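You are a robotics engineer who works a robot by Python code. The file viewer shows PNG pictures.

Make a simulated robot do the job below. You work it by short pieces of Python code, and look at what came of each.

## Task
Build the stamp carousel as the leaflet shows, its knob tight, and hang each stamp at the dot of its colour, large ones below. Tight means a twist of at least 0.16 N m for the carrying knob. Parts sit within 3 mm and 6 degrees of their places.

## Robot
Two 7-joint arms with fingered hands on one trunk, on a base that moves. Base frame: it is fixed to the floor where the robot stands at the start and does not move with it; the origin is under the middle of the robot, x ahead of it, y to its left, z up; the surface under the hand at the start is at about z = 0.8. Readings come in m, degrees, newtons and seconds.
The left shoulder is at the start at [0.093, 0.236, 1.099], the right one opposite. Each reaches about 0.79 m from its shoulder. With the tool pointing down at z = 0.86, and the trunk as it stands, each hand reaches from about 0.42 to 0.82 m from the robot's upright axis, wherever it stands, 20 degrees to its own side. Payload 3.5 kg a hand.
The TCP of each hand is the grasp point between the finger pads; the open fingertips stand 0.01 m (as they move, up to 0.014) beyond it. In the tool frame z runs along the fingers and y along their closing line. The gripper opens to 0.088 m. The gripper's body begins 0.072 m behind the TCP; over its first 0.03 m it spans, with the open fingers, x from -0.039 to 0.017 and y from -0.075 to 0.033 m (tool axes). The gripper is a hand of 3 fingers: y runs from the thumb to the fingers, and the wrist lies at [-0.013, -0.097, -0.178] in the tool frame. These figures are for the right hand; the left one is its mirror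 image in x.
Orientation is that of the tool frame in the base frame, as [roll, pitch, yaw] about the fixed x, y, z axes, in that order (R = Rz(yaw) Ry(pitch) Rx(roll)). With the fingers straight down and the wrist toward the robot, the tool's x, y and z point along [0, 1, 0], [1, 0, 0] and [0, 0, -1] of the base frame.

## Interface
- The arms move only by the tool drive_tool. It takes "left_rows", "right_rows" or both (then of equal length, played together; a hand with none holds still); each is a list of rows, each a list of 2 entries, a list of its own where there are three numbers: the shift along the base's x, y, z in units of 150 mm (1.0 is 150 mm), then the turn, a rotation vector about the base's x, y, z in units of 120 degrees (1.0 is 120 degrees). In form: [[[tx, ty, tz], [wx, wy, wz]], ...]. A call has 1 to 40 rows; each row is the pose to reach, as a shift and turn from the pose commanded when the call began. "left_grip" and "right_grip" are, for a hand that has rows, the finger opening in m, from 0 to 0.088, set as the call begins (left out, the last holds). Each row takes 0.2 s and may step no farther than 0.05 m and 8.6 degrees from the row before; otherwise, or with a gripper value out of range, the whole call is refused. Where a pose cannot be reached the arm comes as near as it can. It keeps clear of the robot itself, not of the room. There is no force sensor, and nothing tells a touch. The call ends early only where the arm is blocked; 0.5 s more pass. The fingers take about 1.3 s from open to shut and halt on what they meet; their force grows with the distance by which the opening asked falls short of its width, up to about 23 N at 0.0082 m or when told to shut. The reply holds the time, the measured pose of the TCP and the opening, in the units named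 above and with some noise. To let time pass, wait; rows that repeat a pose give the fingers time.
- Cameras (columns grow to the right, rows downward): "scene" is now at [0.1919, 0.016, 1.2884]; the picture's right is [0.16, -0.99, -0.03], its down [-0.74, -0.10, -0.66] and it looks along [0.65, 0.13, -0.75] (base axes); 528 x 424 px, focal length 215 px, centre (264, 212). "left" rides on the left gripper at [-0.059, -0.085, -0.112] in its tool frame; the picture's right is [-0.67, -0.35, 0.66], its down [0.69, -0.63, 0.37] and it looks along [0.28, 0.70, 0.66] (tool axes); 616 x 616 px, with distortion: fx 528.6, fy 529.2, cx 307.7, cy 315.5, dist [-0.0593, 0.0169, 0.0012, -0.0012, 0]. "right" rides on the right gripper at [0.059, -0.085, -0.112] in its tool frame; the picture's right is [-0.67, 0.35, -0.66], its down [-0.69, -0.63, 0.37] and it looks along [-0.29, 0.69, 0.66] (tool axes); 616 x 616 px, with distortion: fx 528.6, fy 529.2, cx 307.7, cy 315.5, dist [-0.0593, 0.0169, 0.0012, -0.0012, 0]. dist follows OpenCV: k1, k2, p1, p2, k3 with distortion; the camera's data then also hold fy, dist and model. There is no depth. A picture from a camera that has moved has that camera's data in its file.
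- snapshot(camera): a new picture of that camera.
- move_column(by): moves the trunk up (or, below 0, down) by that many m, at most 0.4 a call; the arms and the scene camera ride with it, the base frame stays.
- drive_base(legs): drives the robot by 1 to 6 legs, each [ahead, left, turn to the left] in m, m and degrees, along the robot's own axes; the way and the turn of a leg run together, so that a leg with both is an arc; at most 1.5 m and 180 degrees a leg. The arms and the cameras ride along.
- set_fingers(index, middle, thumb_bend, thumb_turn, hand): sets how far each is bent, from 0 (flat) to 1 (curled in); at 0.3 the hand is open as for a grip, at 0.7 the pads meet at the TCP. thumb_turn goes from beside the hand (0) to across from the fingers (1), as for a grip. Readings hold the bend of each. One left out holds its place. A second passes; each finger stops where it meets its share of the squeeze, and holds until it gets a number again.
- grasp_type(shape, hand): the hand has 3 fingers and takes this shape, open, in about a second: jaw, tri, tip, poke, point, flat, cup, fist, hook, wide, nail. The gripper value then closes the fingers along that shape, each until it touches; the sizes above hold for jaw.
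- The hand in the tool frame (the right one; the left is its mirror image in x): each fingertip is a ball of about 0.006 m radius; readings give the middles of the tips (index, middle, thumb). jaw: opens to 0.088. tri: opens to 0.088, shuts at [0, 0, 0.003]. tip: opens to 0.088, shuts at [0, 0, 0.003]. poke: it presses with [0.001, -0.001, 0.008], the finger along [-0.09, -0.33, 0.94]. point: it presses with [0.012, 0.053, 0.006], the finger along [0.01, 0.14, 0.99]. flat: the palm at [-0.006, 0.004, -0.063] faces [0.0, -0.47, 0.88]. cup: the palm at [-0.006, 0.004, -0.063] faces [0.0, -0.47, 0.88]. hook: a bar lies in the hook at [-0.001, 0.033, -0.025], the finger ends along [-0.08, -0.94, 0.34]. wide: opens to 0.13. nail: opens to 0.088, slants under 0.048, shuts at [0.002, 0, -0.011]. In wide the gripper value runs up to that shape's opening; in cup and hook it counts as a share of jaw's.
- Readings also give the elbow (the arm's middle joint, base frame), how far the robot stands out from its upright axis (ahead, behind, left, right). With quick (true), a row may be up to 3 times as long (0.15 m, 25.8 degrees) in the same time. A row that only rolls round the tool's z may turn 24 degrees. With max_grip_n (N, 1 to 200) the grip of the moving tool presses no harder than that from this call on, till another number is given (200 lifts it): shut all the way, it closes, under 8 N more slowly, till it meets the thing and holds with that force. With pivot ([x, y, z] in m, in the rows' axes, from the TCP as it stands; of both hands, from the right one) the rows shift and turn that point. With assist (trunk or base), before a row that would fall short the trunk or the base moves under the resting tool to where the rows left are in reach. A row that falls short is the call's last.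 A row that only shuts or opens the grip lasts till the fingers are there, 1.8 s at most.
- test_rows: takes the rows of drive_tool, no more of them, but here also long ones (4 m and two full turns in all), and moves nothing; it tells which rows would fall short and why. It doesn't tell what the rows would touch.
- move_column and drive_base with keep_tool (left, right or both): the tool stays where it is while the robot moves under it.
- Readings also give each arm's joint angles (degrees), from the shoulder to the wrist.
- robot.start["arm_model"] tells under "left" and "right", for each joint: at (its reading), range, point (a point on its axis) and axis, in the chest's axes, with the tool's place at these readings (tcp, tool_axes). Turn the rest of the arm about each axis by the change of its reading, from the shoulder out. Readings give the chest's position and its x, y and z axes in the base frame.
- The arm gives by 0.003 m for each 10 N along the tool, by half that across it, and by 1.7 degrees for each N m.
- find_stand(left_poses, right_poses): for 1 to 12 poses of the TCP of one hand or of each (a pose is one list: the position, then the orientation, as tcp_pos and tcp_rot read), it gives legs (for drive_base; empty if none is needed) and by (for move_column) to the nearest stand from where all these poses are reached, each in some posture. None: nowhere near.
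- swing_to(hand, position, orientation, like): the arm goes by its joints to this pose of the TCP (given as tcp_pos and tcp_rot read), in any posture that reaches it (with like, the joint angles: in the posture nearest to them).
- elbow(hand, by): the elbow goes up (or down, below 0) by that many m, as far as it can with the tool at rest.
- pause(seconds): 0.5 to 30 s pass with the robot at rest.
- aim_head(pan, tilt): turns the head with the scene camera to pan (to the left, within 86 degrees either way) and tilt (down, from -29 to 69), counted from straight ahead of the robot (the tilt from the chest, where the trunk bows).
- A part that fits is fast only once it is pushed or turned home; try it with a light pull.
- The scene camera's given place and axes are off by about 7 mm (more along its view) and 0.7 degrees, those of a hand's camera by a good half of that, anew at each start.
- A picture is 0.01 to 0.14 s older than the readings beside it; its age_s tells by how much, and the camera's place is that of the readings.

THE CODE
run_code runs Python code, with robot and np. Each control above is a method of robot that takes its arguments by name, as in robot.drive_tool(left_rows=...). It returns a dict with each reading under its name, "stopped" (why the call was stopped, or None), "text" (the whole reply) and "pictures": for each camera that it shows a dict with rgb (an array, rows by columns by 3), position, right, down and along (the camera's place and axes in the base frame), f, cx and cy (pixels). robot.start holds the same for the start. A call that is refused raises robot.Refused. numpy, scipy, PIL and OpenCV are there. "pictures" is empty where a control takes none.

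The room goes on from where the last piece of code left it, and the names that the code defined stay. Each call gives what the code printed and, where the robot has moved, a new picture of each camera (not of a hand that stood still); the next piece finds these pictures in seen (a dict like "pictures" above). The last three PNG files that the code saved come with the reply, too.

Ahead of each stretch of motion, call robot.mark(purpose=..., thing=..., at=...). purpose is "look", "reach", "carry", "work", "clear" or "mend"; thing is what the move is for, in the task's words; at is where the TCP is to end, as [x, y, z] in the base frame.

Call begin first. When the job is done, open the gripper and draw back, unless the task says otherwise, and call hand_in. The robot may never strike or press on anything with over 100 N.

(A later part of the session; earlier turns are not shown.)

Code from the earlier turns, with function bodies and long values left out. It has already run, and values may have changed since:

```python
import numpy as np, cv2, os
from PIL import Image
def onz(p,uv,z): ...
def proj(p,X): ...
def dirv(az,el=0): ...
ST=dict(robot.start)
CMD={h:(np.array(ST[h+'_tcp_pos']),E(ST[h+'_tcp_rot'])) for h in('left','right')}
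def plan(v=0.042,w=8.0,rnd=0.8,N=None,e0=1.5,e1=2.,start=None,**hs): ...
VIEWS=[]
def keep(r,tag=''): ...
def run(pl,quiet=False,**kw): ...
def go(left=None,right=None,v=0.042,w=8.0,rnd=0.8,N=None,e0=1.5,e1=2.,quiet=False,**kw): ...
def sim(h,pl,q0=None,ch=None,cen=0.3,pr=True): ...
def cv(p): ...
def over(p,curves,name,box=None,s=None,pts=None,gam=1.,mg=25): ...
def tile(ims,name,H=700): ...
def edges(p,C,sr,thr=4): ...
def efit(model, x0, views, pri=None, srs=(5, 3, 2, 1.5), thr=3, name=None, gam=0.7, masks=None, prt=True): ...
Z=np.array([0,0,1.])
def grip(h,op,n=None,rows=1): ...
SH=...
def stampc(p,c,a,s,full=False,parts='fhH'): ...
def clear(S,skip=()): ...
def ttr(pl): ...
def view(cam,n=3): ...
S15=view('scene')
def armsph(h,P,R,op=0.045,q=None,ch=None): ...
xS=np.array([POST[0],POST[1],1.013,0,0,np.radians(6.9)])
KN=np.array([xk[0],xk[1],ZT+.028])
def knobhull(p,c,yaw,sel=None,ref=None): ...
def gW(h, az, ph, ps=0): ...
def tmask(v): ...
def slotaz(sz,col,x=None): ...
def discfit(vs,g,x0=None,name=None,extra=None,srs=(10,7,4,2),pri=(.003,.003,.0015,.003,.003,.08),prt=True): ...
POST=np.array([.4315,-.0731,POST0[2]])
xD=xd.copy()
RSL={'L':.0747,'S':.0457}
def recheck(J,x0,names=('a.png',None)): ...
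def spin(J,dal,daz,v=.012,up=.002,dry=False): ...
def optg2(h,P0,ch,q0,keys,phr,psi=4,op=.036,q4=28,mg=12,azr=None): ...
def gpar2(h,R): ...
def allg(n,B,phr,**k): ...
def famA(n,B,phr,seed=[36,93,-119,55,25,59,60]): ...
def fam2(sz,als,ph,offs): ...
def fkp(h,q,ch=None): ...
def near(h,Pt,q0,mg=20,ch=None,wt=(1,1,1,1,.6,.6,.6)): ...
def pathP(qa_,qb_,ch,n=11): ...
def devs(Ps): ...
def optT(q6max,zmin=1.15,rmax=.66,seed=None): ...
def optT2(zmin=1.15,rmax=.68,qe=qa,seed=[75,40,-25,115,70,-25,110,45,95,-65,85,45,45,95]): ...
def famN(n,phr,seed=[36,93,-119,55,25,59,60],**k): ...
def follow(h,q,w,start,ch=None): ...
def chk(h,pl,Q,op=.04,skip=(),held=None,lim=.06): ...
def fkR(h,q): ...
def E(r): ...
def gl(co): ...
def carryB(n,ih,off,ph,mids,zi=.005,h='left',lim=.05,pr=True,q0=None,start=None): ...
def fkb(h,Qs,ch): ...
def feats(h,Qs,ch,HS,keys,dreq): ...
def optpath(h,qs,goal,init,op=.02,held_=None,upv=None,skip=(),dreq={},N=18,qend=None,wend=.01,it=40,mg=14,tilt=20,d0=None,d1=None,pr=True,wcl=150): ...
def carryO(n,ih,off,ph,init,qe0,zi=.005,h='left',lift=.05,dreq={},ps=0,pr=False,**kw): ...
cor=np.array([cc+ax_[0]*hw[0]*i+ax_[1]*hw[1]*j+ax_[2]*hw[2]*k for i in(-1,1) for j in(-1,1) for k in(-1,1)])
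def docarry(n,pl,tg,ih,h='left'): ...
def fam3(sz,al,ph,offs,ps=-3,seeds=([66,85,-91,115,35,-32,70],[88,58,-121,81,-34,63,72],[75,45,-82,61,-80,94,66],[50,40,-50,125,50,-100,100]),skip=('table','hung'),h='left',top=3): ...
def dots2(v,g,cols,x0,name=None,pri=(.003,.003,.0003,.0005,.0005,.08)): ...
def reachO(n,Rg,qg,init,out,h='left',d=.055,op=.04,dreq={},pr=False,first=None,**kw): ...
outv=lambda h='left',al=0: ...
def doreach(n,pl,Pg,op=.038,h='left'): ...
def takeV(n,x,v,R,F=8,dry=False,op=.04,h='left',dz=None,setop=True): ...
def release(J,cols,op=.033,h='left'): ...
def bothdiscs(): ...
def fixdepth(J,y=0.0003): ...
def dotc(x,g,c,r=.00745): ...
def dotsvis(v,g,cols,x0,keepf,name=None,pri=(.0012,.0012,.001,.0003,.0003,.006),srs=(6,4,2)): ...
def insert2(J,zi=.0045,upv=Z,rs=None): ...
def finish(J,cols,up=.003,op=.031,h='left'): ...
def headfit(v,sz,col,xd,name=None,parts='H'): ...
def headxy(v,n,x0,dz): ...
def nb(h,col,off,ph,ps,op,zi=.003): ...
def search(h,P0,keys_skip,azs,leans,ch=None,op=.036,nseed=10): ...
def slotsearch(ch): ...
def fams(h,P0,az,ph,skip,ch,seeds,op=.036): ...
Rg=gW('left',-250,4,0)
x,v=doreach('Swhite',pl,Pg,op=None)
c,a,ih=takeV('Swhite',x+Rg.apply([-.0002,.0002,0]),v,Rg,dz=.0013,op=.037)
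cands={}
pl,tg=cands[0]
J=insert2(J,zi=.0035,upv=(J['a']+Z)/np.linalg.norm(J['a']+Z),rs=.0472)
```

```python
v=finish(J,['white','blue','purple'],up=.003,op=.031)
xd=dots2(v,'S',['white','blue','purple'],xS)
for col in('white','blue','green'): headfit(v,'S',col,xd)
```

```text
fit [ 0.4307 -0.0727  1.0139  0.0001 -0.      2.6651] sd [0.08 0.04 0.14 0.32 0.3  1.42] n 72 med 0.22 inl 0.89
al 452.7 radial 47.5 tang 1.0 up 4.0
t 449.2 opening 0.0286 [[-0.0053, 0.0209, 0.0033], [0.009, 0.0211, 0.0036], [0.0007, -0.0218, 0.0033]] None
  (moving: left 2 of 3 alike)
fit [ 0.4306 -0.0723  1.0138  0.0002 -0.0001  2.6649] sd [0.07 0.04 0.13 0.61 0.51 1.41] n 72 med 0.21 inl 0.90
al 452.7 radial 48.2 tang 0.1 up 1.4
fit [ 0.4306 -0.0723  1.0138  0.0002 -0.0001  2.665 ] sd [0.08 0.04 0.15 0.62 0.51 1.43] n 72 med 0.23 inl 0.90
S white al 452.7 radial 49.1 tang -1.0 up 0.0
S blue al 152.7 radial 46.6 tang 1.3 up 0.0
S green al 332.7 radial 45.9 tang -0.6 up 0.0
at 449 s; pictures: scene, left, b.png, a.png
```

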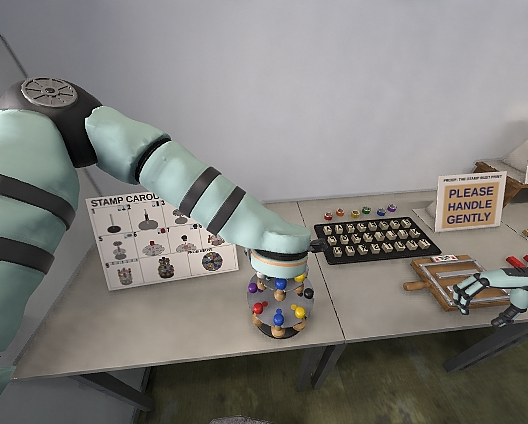

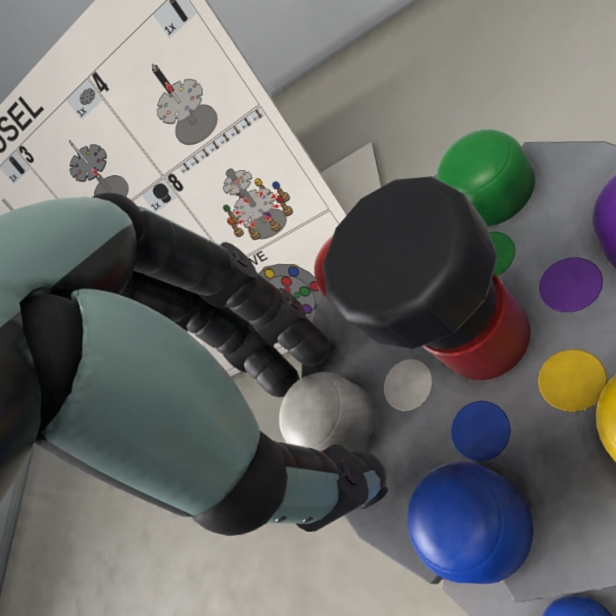

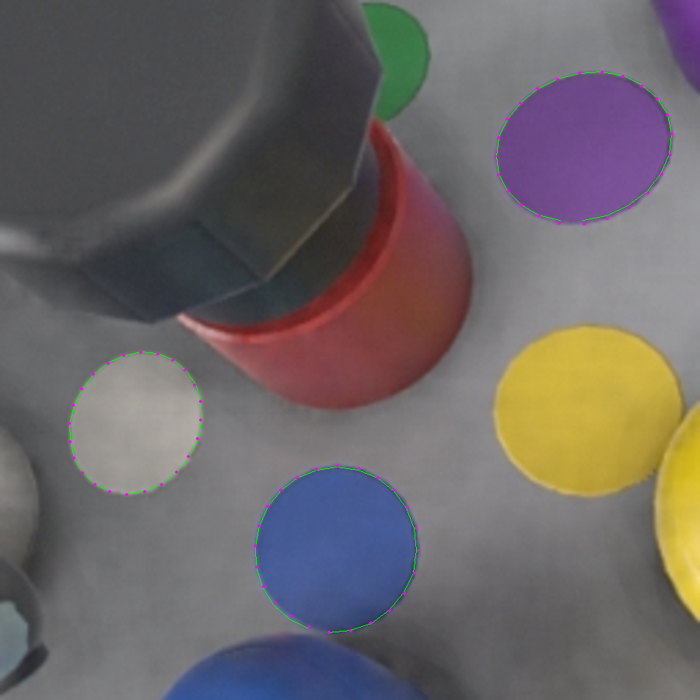

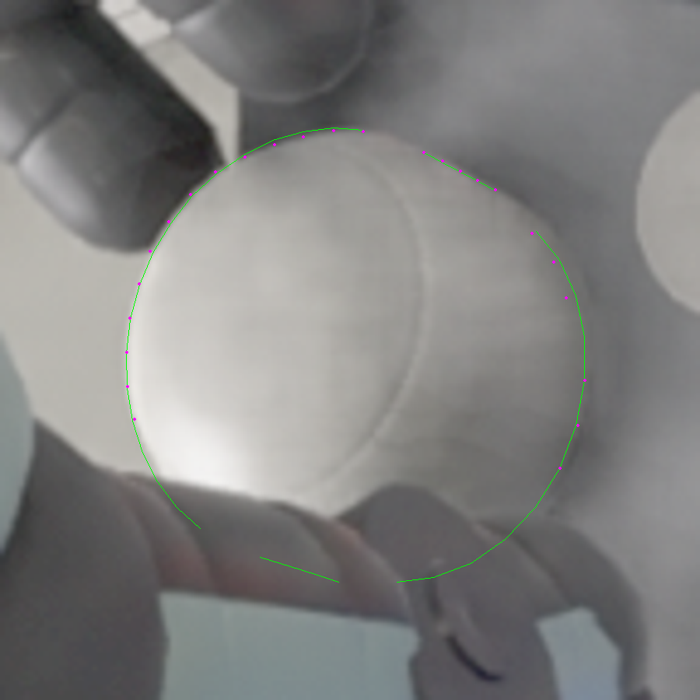

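```python
def vat(t): return [v_ for v_ in VIEWS if v_['cam']=='left' and abs(v_['st']['t']-t)<.35][-1]
for t_,col,cols,yw in((385.2,'green',['green','white','blue'],154.8),(402.7,'yellow',['yellow','purple','red'],154.1),(414.1,'purple',['purple','green','white'],154.2),(433.8,'blue',['blue','yellow','green'],152.6),(449.2,'white',['white','blue','purple'],152.7)):
    vv=vat(t_);x0=xS.copy();x0[5]=np.radians(yw)
    xd_=efit(lambda x,k,p:[dotc(x,'S',c) for c in cols],x0,[cv(vv)],pri=(.003,.003,.002,.0005,.0005,.08),srs=(10,7,4,2),prt=False);al=slotaz('S',col,xd_);o=[]
    for sel in(lambda cs:cs,lambda cs:[cs[0],cs[1],cs[3]]):
        x=efit(lambda x,k,p:sel(stampc(p,np.array([x[0],x[1],xd_[2]])-Z*SH['S'][6],Z,SH['S'],False,'H')),(xd_[:3]+dirv(al)*.047)[:2],[cv(vv)],pri=[.003,.003],srs=(10,7,4,2),masks=[tmask(vv)],prt=False);d=np.r_[x,0]-np.r_[xd_[:2],0];o+=[round(d@dirv(al)*1e3,1),round(d@dirv(al+90)*1e3,1)]
    print(col,o)
# slot geometry from the picture at the slot's mouth
vv=vat(446.5);xd_=efit(lambda x,k,p:[dotc(x,'S','white')],np.r_[.4317,-.0735,1.0141,0,0,np.radians(153.1)],[cv(vv)],pri=(.001,.001,.001,.0005,.0005,.005),srs=(4,2),prt=False);al=slotaz('S','white',xd_)
for uv in((456.5,347.5),(475.5,381),(412,375),(425,412)):
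    X=onz(cv(vv),uv,xd_[2])-xd_[:3];print('corner',round(X@dirv(al)*1e3,1),round(X@dirv(al+90)*1e3,1))
Image.fromarray(vv['rgb'][300:460,380:560]).resize((900,800),Image.BICUBIC).save('a.png')
```

```text
green [np.float64(46.9), np.float64(-0.8), np.float64(46.9), np.float64(-0.8)]
yellow [np.float64(46.9), np.float64(0.4), np.float64(47.4), np.float64(-0.4)]
purple [np.float64(47.3), np.float64(-0.7), np.float64(47.4), np.float64(-0.8)]
blue [np.float64(46.6), np.float64(0.7), np.float64(46.7), np.float64(0.7)]
white [np.float64(49.1), np.float64(-1.0), np.float64(49.1), np.float64(-1.1)]
corner 40.7 -5.4
corner 40.5 5.8
corner 55.2 -5.4
corner 56.2 6.1
at 449 s; pictures: a.png
```

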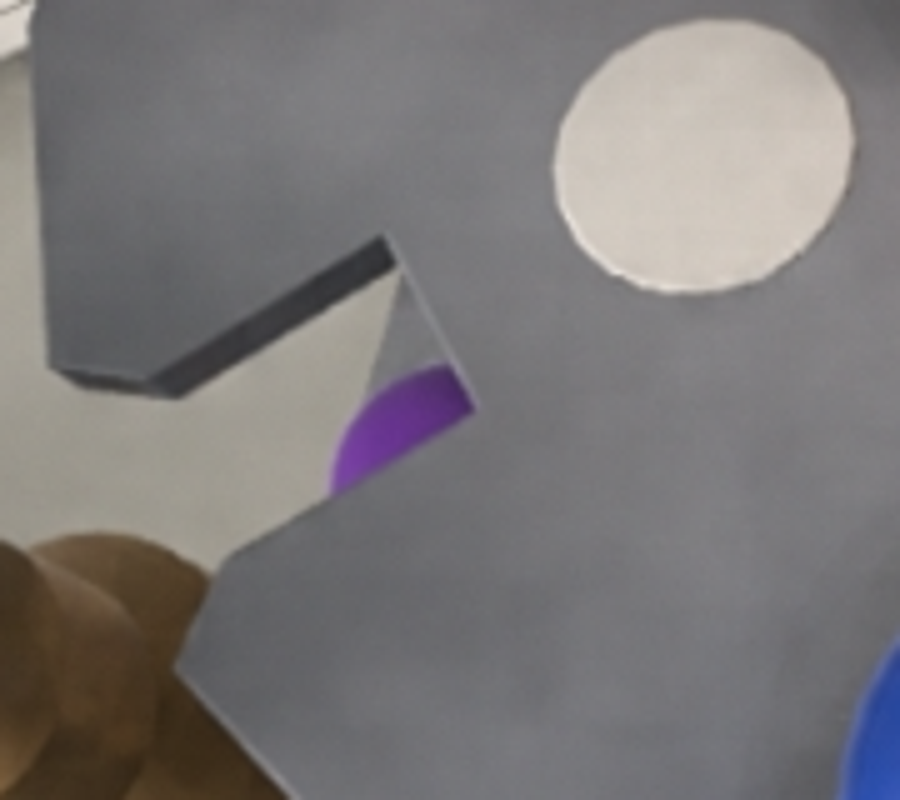

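```python
al=slotaz('S','white');p0,R0=CMD['left'];P1=p0-Z*.0022
robot.mark(purpose='mend',thing='small white stamp (push it home in its slot)',at=[float(a) for a in P1-dirv(al)*.0023])
go(left=[(P1,R0)],N=2,quiet=True,left_grip=0.0,max_grip_n=8)
grip('left',0.0,8)
v=view('left',4);xd=dots2(v,'S',['white','blue','purple'],xS);headfit(v,'S','white',xd,'a.png')
```

```text
t 450.7 opening 0.0208 [[-0.0054, 0.0153, 0.0031], [0.009, 0.0156, 0.0032], [0.0003, -0.0157, 0.0018]] None
  (moving: left 1 of 4 alike)
fit [ 0.4313 -0.0723  1.0143  0.0002 -0.0001  2.663 ] sd [0.08 0.04 0.14 0.59 0.51 1.43] n 72 med 0.22 inl 0.90
S white al 452.6 radial 49.7 tang -1.4 up 0.0
at 451 s; pictures: scene, left, a.png
```

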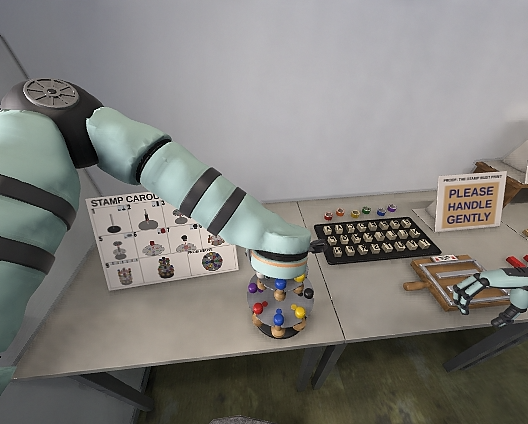

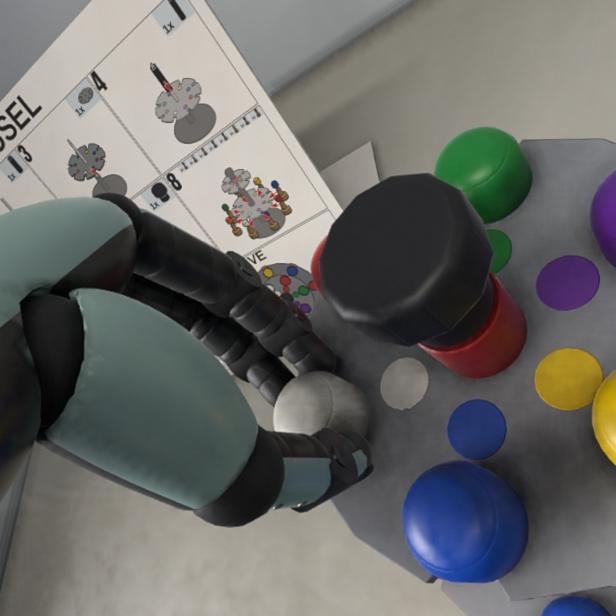

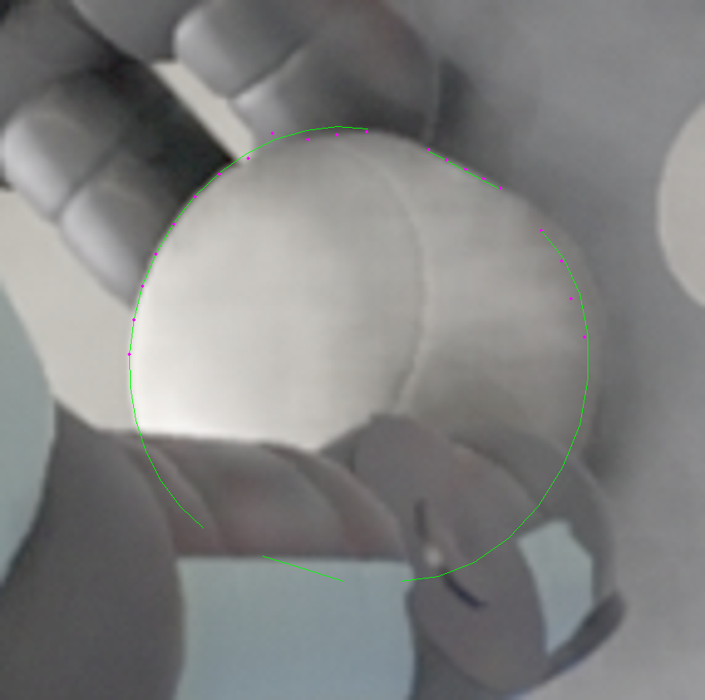

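```python
p0,R0=CMD['left'];go(left=[(p0-dirv(al)*.0032+Z*.0008,R0)],N=2,quiet=True)
v=view('left',4);xd=dots2(v,'S',['white','blue','purple'],xS);headfit(v,'S','white',xd,'a.png')
```

```text
(moving: left 2 of 4 alike)
fit [ 0.4309 -0.0728  1.0134  0.0001 -0.0001  2.6612] sd [0.08 0.04 0.14 0.57 0.51 1.43] n 72 med 0.22 inl 0.93
S white al 452.5 radial 47.4 tang -1.6 up 0.0
at 452 s; pictures: scene, a.png
```

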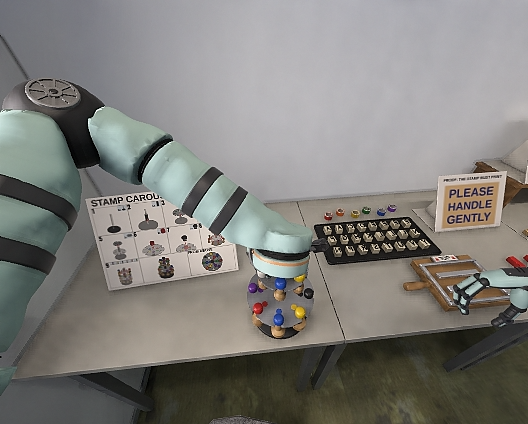

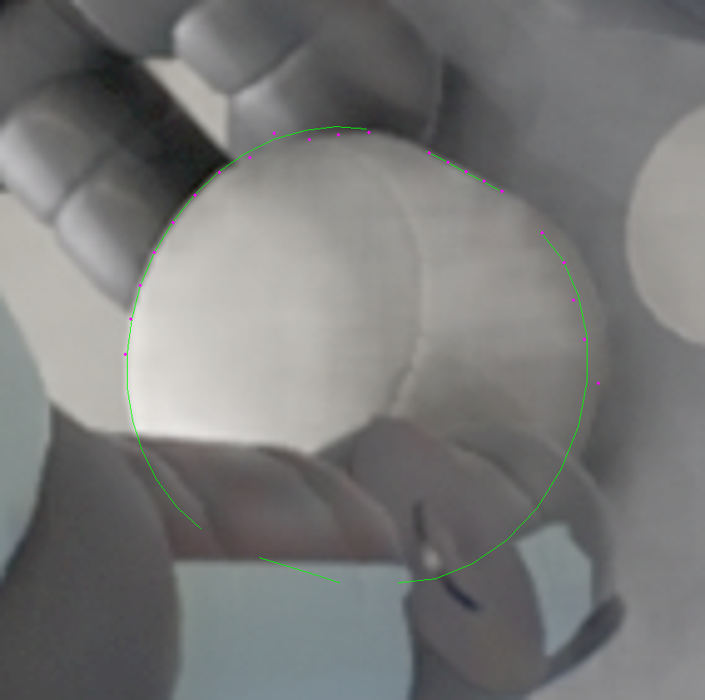

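```python
robot.mark(purpose='clear',thing='small white stamp',at=[.42,.14,1.06])
grip('left',.031)
v=view('left',4);xd=dots2(v,'S',['white','blue','purple'],xS);headfit(v,'S','white',xd,'a.png');xS[5]=xd[5]
p0,R0=CMD['left'];o_=outv('left',93)
for Pe,az,ph,ps in(((.45,.12,1.06),-40,0,10),((.47,.11,1.07),-50,-5,10),((.50,.10,1.08),-70,0,10)):
    Re=gW('left',az,ph,ps);pl=plan(left=[(p0+Z*.014+o_*.001,R0,.4),(p0+Z*.032+o_*.015,R0,.6),(np.array(Pe),Re)]);Q,Er=sim('left',pl,cen=0,pr=False);chk('left',pl,Q,op=.031);print(Er.max().round(4))
for Pe,az,ph,ps in(((.52,.10,1.05),40,0,0),((.53,.08,1.06),20,0,0),((.55,.09,1.06),15,-10,0)):
    Re=gW('left',az,ph,ps);pl=plan(left=[(p0+Z*.014+o_*.001,R0,.4),(p0+Z*.032+o_*.015,R0,.6),(np.array(Pe),Re)]);Q,Er=sim('left',pl,cen=0,pr=False);chk('left',pl,Q,op=.031);print(Er.max().round(4))
```

```text
t 452.8 opening 0.0303 [[-0.0053, 0.021, 0.0028], [0.0088, 0.0209, 0.0032], [-0.0001, -0.0221, 0.0025]] None
  (moving: left 1 of 4 alike)
fit [ 0.4309 -0.0726  1.0136  0.0001 -0.0001  2.6613] sd [0.08 0.04 0.14 0.57 0.51 1.43] n 72 med 0.23 inl 0.93
S white al 452.5 radial 47.4 tang -1.0 up 0.0
11 rows, margin [17. 61.  0.  0.  4. 63. 96.] end [ 153.   68. -147.  144. -155.   32.  -76.] {'knob': (23, 0), 'collar': (28, 0), 'tubeL2': (45, 0), 'discS': (7, 0), 'hung': (3, 0)}
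0.06
12 rows, margin [24. 61.  0.  0.  0. 63. 77.] end [ 137.   82. -147.  144. -164.   44.  -95.] {'knob': (23, 0), 'collar': (28, 0), 'tubeL2': (45, 0), 'discS': (8, 0), 'hung': (3, 0)}
0.0211
14 rows, margin [42. 52. 12.  1. 11. 63. 20.] end [ 128.   95. -135.  134. -115.   21. -152.] {'knob': (23, 0), 'collar': (28, 0), 'tubeL2': (45, 0), 'discS': (8, 0), 'hung': (3, 0)}
0.0001
8 rows, margin [ 53.  61.  33.  19.  29.  57. 108.] end [ 116.   58. -114.  121. -130.  107.  -64.] {'knob': (22, 0), 'collar': (27, 0), 'tubeL2': (44, 0), 'discS': (7, 0), 'hung': (3, 0)}
0.0001
7 rows, margin [52. 61. 32. 19. 29. 63. 97.] end [ 118.   61. -115.  124. -135.   98.  -75.] {'knob': (22, 0), 'collar': (27, 0), 'tubeL2': (45, 0), 'discS': (8, 0), 'hung': (3, 0)}
0.0002
8 rows, margin [51. 61. 29. 20. 29. 63. 82.] end [ 119.   58. -118.  117. -131.   98.  -90.] {'knob': (23, 0), 'collar': (27, 0), 'tubeL2': (45, 0), 'discS': (7, 0), 'hung': (3, 0)}
0.0001
at 453 s; pictures: scene, left, a.png
```

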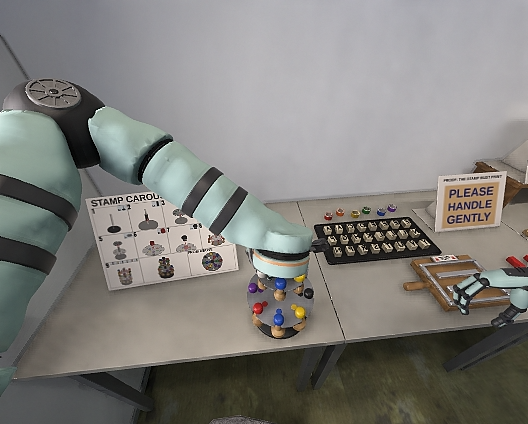

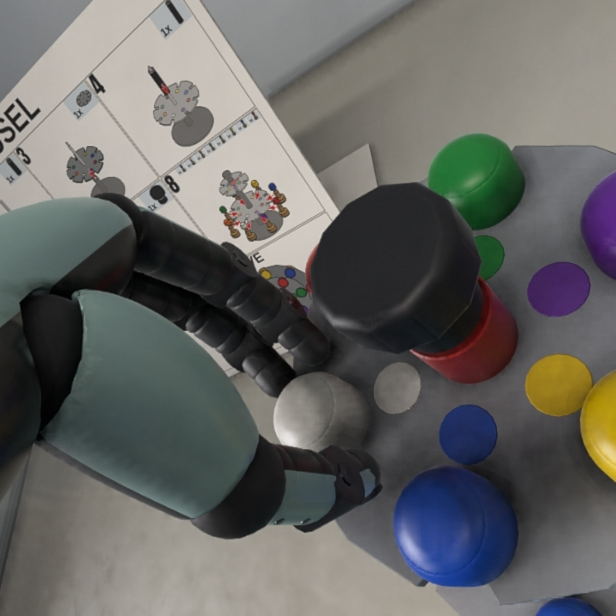

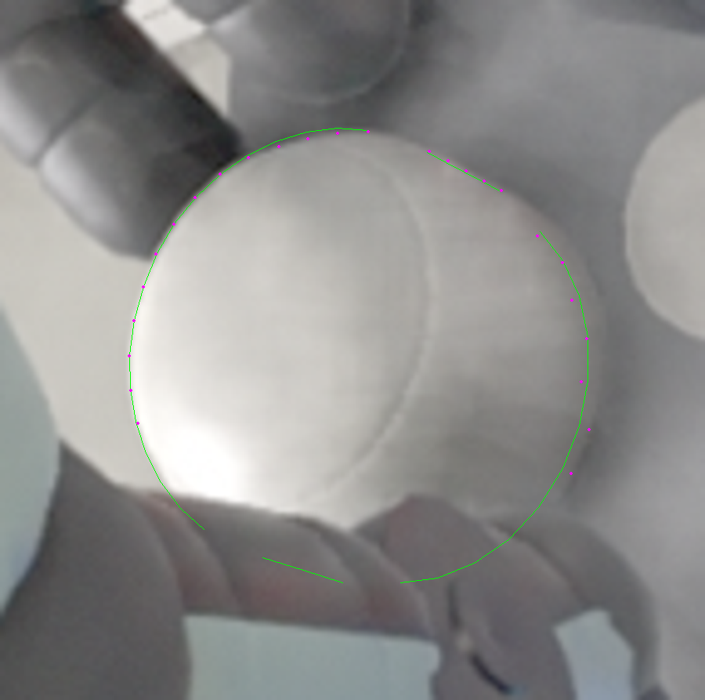

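```python
Pe=np.array([.53,.17,1.05]);Re=gW('left',60,0,0)
pl=plan(left=[(p0+Z*.014+o_*.001,R0,.4),(p0+Z*.034+o_*.016,R0,.6),(Pe,Re)]);Q,Er=sim('left',pl,cen=0,pr=False);chk('left',pl,Q,op=.031)
if ttr(pl):
    robot.mark(purpose='clear',thing='small white stamp',at=[float(a) for a in Pe]);run(pl)
    s=view('scene',5);s['e']=S15['e'];vr=view('right',5)
    Image.fromarray(s['rgb'][230:350,220:340]).resize((960,960),Image.LANCZOS).save('a.png');Image.fromarray(vr['rgb'][0:280,170:450]).resize((1120,1120),Image.LANCZOS).save('b.png')
```

```text
10 rows, margin [ 53.  61.  30.  17.  30.  51. 109.] end [ 115.   68. -117.  122. -128.  113.  -58.] {'knob': (23, 0), 'collar': (28, 0), 'tubeL2': (45, 0), 'discS': (8, 0), 'hung': (3, 0)}
10 rows: every row is in reach
10 rows
left [0.5328 0.1701 1.0523] [-179.9, -0.4, 150.0] open 0.0306 err mm [2.8 0.1 2.3] deg [0.11 0.4  0.  ] q [115.2, 68.2, -116.7, 122.6, -128.5, 114.3, -58.8] elb [0.4672, 0.345, 1.3717]
t 455.3 chest [0.0337, 0.1096, 1.223] [ 0.868 -0.493 -0.068] base [0.0419, 0.1073, -29.6]
at 455 s; pictures: scene, left, a.png, b.png
```

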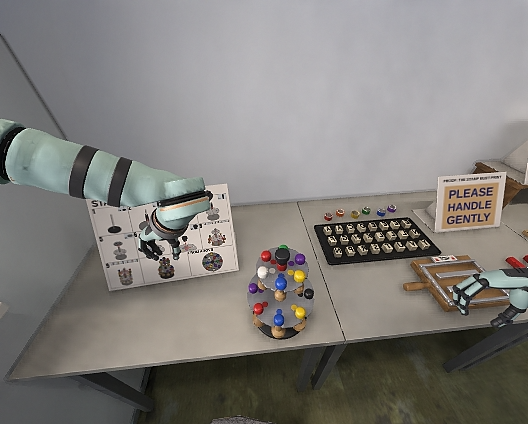

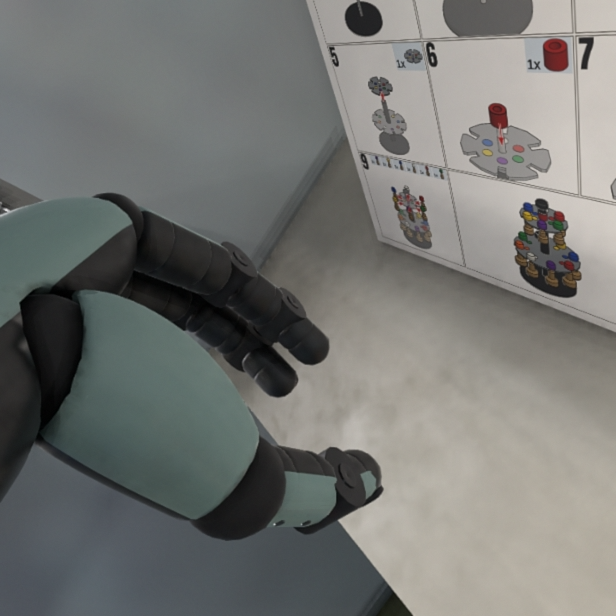

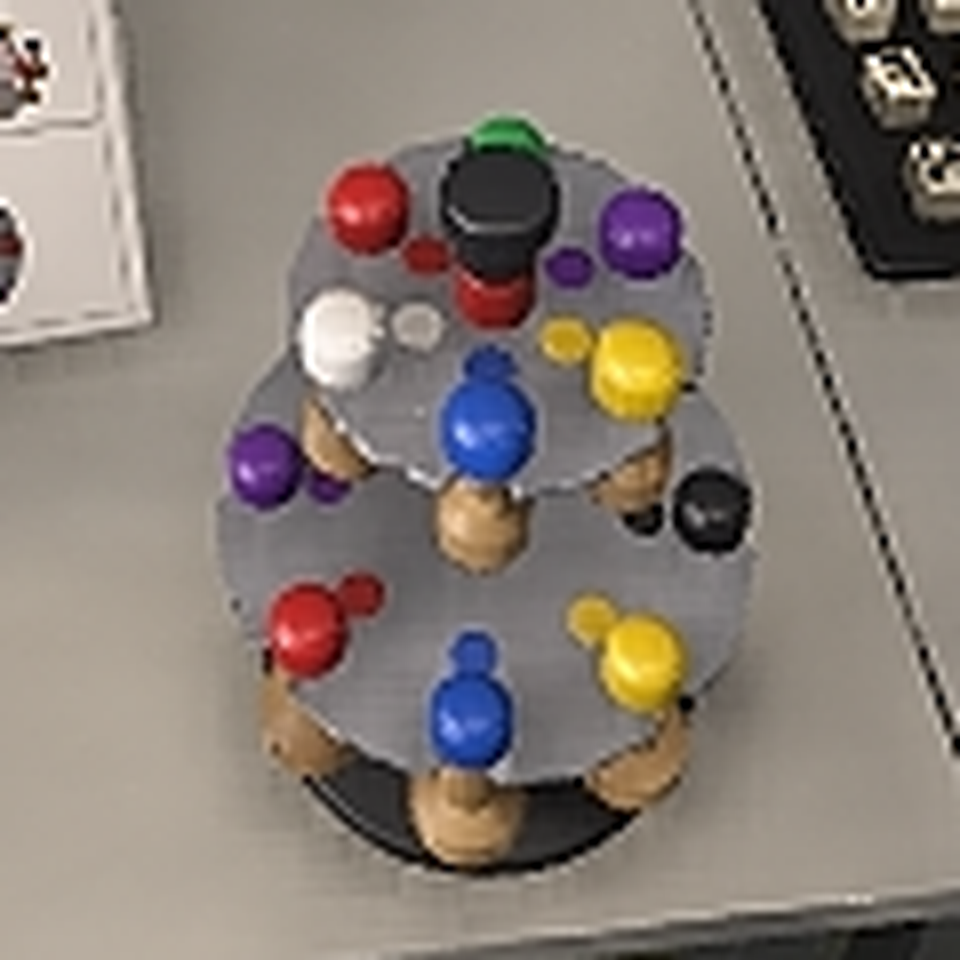

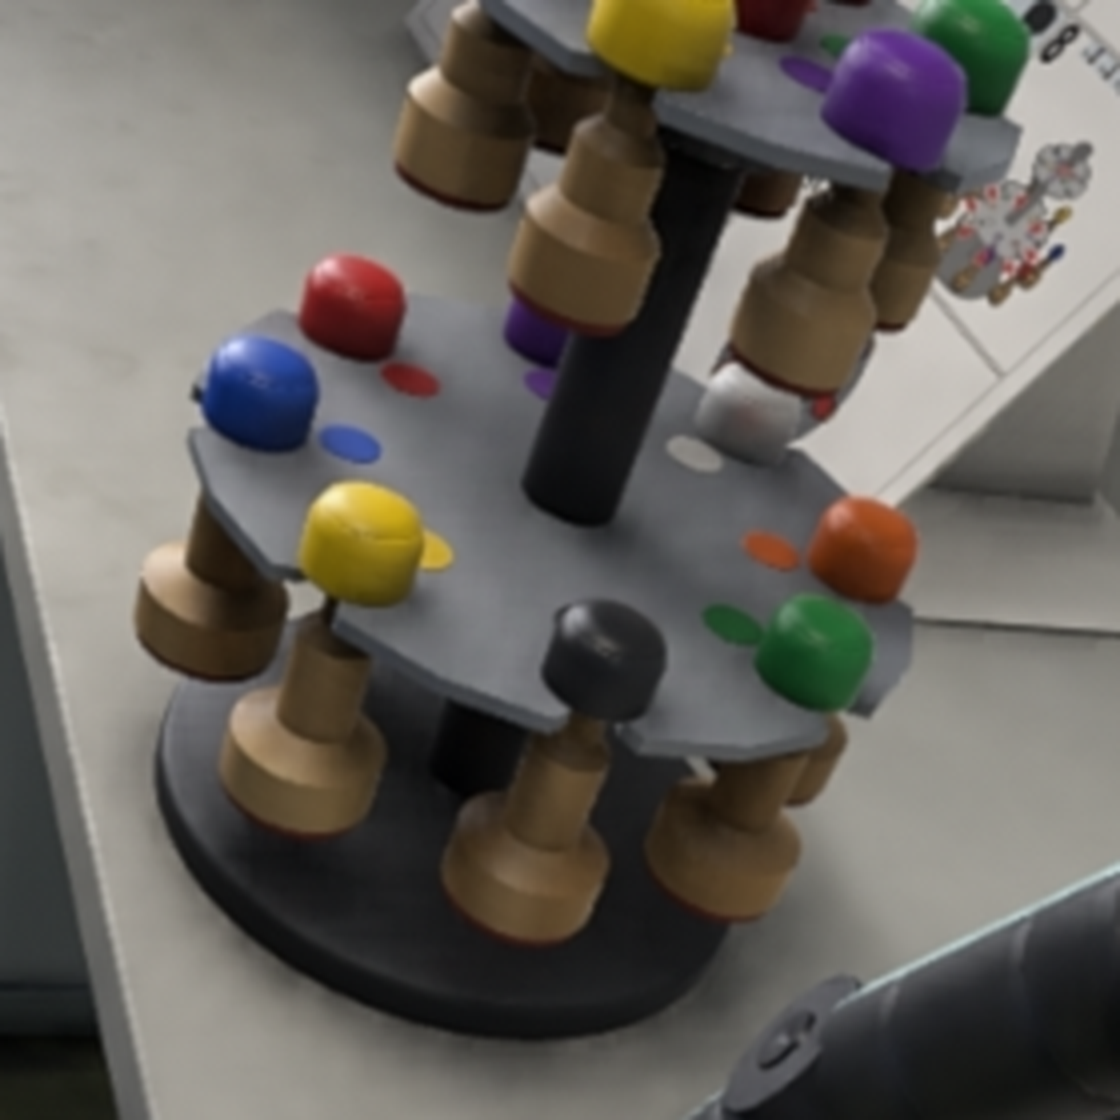

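```python
x0=xD.copy();x0[:3]=[.4308,-.0725,.901]
xr=dots2(vr,'B',['red','blue','white','orange','green'],x0,pri=(.004,.004,.002,.0005,.0005,.05));ims=[]
for col in('red','blue','yellow','black','green','orange','white'):
    al=slotaz('L',col,xr);p=cv(vr);m=lambda x,k,p:stampc(p,np.array([x[0],x[1],xr[2]])-Z*SH['L'][6],Z,SH['L'],False,'H')
    x=efit(m,(xr[:3]+dirv(al)*RSL['L'])[:2],[p],pri=[.003,.003],srs=(6,4,2),prt=False);d=np.r_[x,0]-np.r_[xr[:2],0];print('L',col,round(d@dirv(al)*1e3,1),round(d@dirv(al+90)*1e3,1))
    ims+=stampc(p,np.array([x[0],x[1],xr[2]])-Z*SH['L'][6],Z,SH['L'],False,'fH' if col in('blue','yellow','black','green') else 'H')
over(p,ims,'a.png',gam=.7)
DYAW=xS[5]-xD[5];bothdiscs()
for sz,g,cols,xx in(('L','B',('purple','red','blue','yellow','black'),xD),('S','S',('red','white','blue','yellow','purple'),xS)):
    xs_,_=discfit([s],g,xx,srs=(4,3,2),pri=(.002,.002,.0003,.003,.003,.05),prt=False)
    for col in cols:
        al=slotaz(sz,col,xs_);x=efit(lambda x,k,p:stampc(p,np.array([x[0],x[1],xs_[2]])-Z*SH[sz][6],Z,SH[sz],False,'H'),(xs_[:3]+dirv(al)*RSL[sz])[:2],[cv(s)],pri=[.003,.003],srs=(3,2),prt=False);d=np.r_[x,0]-np.r_[xs_[:2],0];print('scene',sz,col,round(d@dirv(al)*1e3,1),round(d@dirv(al+90)*1e3,1))
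ps_=cv(s);im=np.array(Image.fromarray(s['rgb']).resize((528*3,424*3),Image.LANCZOS))
for i in range(8):
    for j in range(i):
        if bin(i^j).count('1')==1: cv2.polylines(im,[((proj(ps_,np.linspace(cor[i],cor[j],30))+.5)*3-.5).round().astype(np.int32)],False,(255,0,0),1)
Image.fromarray(im[450:1200,0:1100]).save('b.png')
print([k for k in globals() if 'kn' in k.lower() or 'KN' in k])
```

```text
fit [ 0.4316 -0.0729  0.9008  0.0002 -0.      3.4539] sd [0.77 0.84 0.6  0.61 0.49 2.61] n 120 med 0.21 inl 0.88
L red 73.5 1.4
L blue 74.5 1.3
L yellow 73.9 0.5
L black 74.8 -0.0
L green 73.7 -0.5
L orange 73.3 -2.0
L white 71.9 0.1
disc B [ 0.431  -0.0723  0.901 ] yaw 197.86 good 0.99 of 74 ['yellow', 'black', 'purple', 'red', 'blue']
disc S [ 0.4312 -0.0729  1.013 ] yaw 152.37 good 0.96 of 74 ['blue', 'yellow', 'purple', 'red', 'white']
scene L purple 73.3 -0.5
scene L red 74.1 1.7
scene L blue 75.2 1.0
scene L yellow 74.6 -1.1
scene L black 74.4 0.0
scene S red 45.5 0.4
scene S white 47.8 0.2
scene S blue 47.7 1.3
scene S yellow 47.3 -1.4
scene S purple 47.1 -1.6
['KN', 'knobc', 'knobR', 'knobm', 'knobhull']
at 455 s; pictures: a.png, b.png
```

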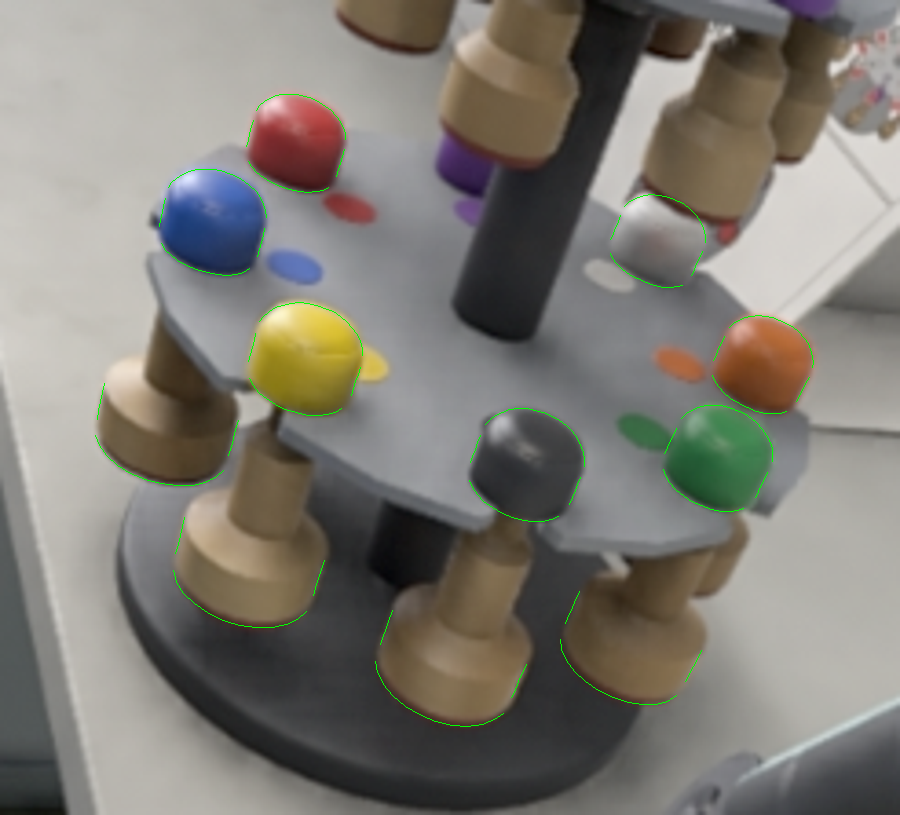

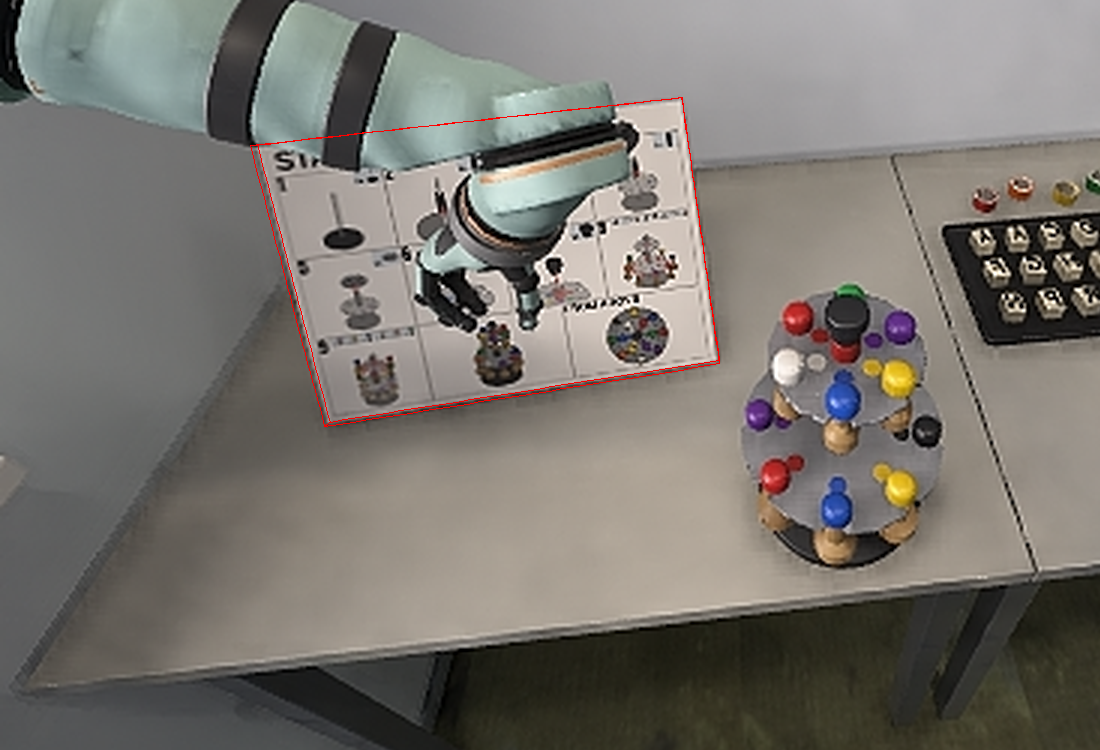

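```python
print(KN)
def seesknob(v_):
    p=cv(v_);X=np.array([*POST[:2],1.06]);d=X-p['position']
    if d@p['along']<.02: return None
    uv=proj(p,X[None])[0];return (uv.round().astype(int).tolist(),round(float(np.linalg.norm(d)),2)) if 40<uv[0]<580 and 40<uv[1]<580 else None
print([(v_['id'],v_['cam'][0],v_['st']['t'],seesknob(v_)) for v_ in VIEWS if v_['cam']!='scene' and v_['st']['t']>190 and seesknob(v_)])
```

```text
[ 0.6218 -0.0494  0.8274]
[(142, 'r', 194.0, ([312, 424], 0.16)), (143, 'r', 196.5, ([303, 388], 0.16)), (144, 'r', 199.0, ([283, 417], 0.15)), (147, 'r', 200.8, ([320, 454], 0.16)), (148, 'r', 202.8, ([335, 455], 0.16)), (151, 'r', 204.1, ([295, 395], 0.16)), (152, 'r', 205.4, ([295, 397], 0.16)), (153, 'r', 206.6, ([291, 403], 0.16)), (154, 'r', 207.2, ([291, 403], 0.16)), (155, 'r', 208.4, ([293, 404], 0.16)), (156, 'r', 208.4, ([293, 404], 0.16)), (157, 'r', 209.8, ([293, 402], 0.15)), (237, 'l', 365.5, ([157, 511], 0.16)), (239, 'l', 366.8, ([157, 512], 0.16)), (244, 'l', 381.5, ([484, 103], 0.11)), (245, 'l', 383.1, ([361, 231], 0.11)), (246, 'l', 385.2, ([354, 230], 0.11)), (251, 'l', 398.9, ([538, 114], 0.11)), (252, 'l', 400.6, ([388, 240], 0.11)), (253, 'l', 402.7, ([388, 241], 0.11)), (258, 'l', 411.4, ([561, 154], 0.11)), (259, 'l', 412.9, ([400, 258], 0.11)), (260, 'l', 414.1, ([402, 258], 0.11)), (267, 'l', 430.1, ([525, 118], 0.12)), (268, 'l', 431.7, ([391, 221], 0.11)), (269, 'l', 433.8, ([385, 221], 0.11)), (273, 'l', 446.5, ([560, 160], 0.11)), (274, 'l', 448.0, ([404, 250], 0.11)), (275, 'l', 449.2, ([401, 250], 0.11)), (276, 'l', 450.7, ([399, 251], 0.11)), (277, 'l', 451.6, ([386, 257], 0.11)), (278, 'l', 452.8, ([386, 256], 0.11))]
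at 455 s; pictures: none, as the robot has not moved
```

```python
ims=[]
for i,ref in((157,None),(156,None),(252,lambda u:u[0]<420 or u[1]<220),(274,lambda u:u[0]<440 or u[1]<230),(278,lambda u:u[0]<420 or u[1]<235)):
    vv=VIEWS[i];p=cv(vv);ref=ref or (lambda u:u[1]<420);best=None
    for yw in np.radians(np.arange(0,30,5)):
        c0=np.array([.4312,-.073,1.0645]);sel=knobhull(p,c0,yw,None,ref);m=lambda x,k,p:knobhull(p,x[:3],x[3],sel)
        x=efit(m,np.r_[c0,yw],[p],pri=[.003,.003,.002,.2],srs=(12,8,5,3,2),prt=False)
        e=[edges(p,C_,2,3) for C_ in m(x,0,p)];q_,nn,ok=[np.concatenate(a) for a in zip(*e)];r_=np.abs(((proj(p,np.concatenate(m(x,0,p)))-q_)*nn).sum(1));sc=np.mean(ok&(r_<.5))
        if best is None or sc>best[0]: best=(sc,x,m(x,0,p))
    print(i,vv['st']['t'],round(best[0],2),best[1][:3].round(4),round(np.degrees(best[1][3])%30,1));ims.append(over(p,best[2],None,gam=.5,s=2.5))
tile(ims,'a.png')
```

```text
157 209.8 0.75 [ 0.4308 -0.0712  1.0635] 5.3
156 208.4 0.72 [ 0.4308 -0.0698  1.0624] 4.8
252 400.6 0.73 [ 0.4307 -0.0717  1.0639] 3.3
274 448.0 0.69 [ 0.4314 -0.0723  1.0638] 4.5
278 452.8 0.71 [ 0.4315 -0.0721  1.0636] 5.3
at 455 s; pictures: a.png
```

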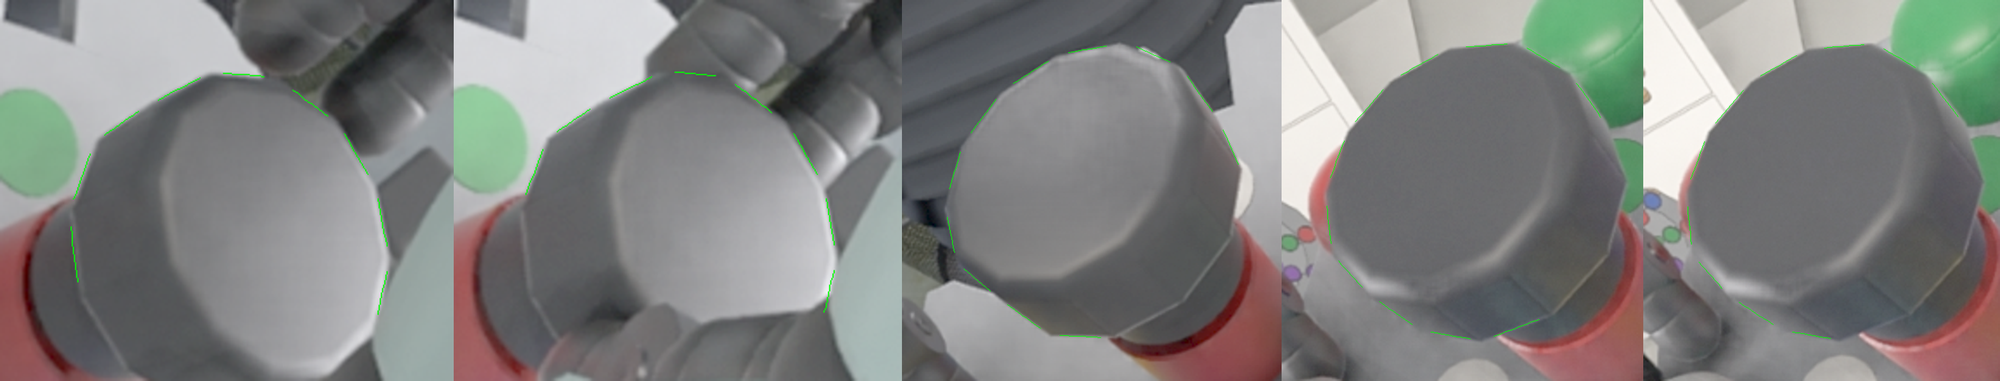

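```python
for h_ in CMD: print(h_,{k:round(d*1e3) for k,d in clear(armsph(h_,*CMD[h_],.088,ST[h_+'_joint angles'])).items() if d<.12})
robot.mark(purpose='clear',thing='stamp carousel',at=[float(a) for a in CMD['left'][0]])
r=robot.drive_tool(left_rows=[[[0,0,0],[0,0,0]]],right_rows=[[[0,0,0],[0,0,0]]],left_grip=.088,right_grip=.088);keep(r);print(r['stopped'],ST['left_opening'],ST['right_opening'])
s=view('scene',4);Image.fromarray(s['rgb'][230:350,220:340]).resize((840,840),Image.LANCZOS).save('a.png')
```

```text
left {}
right {}
None 0.0813 0.0816
at 461 s; pictures: scene, right, left, a.png
```

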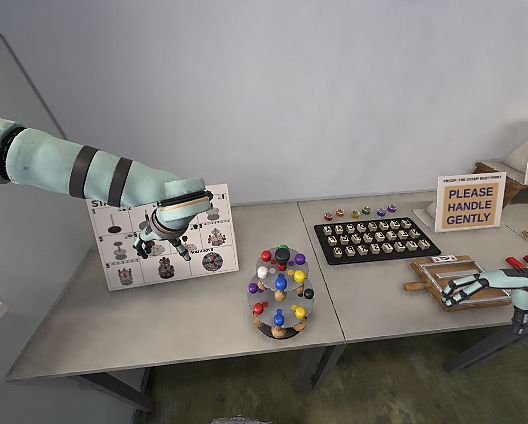

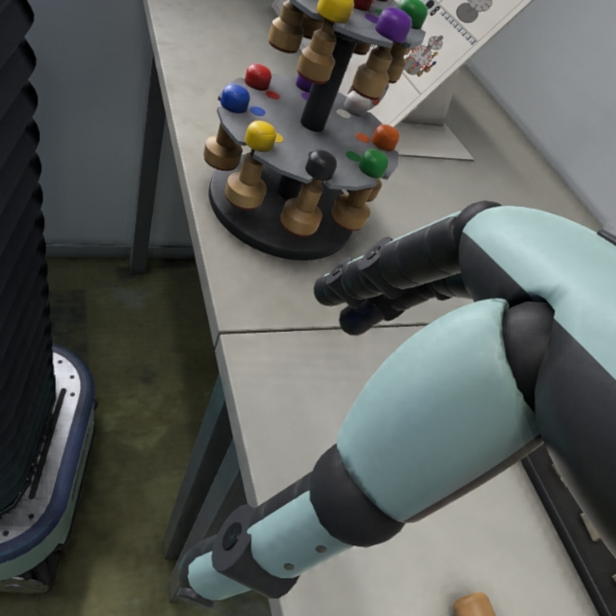

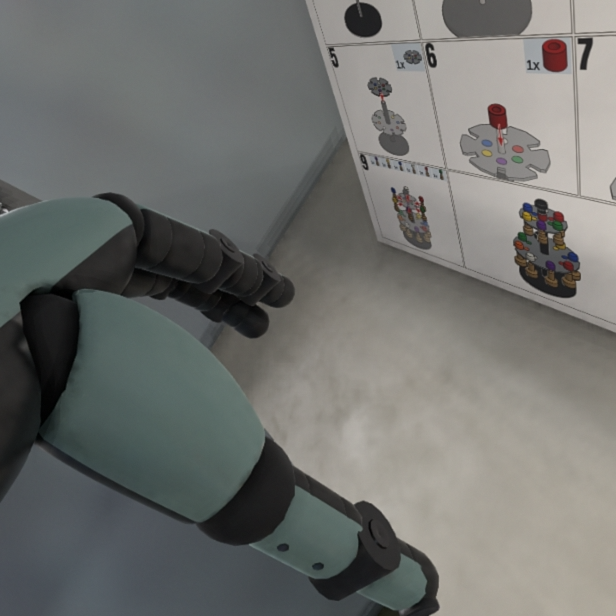

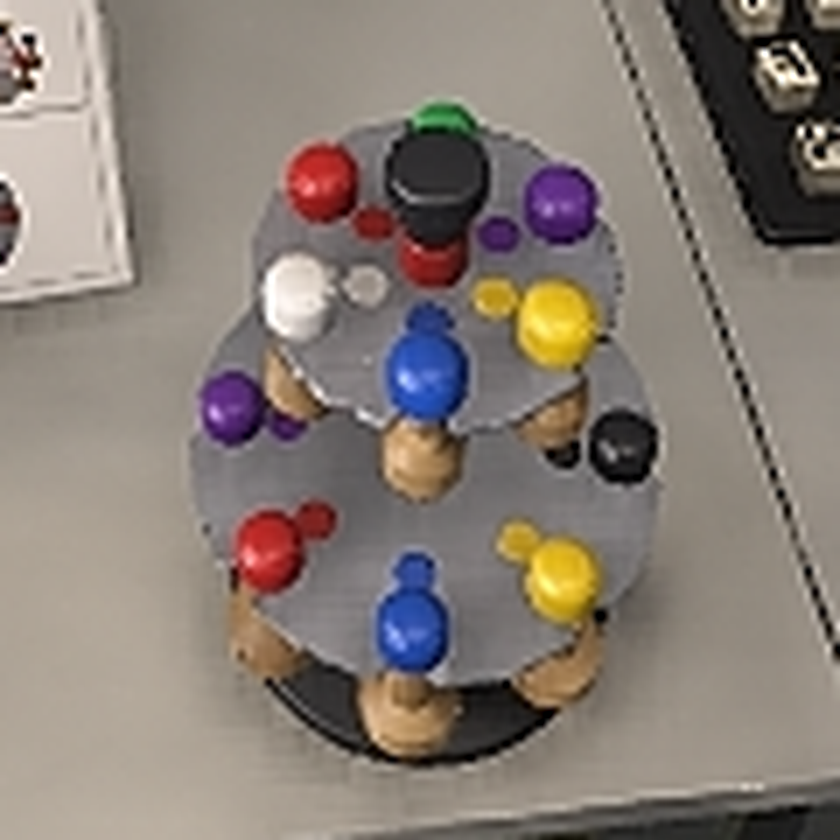

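Request:
hand_in()

```text
Handed in.
```

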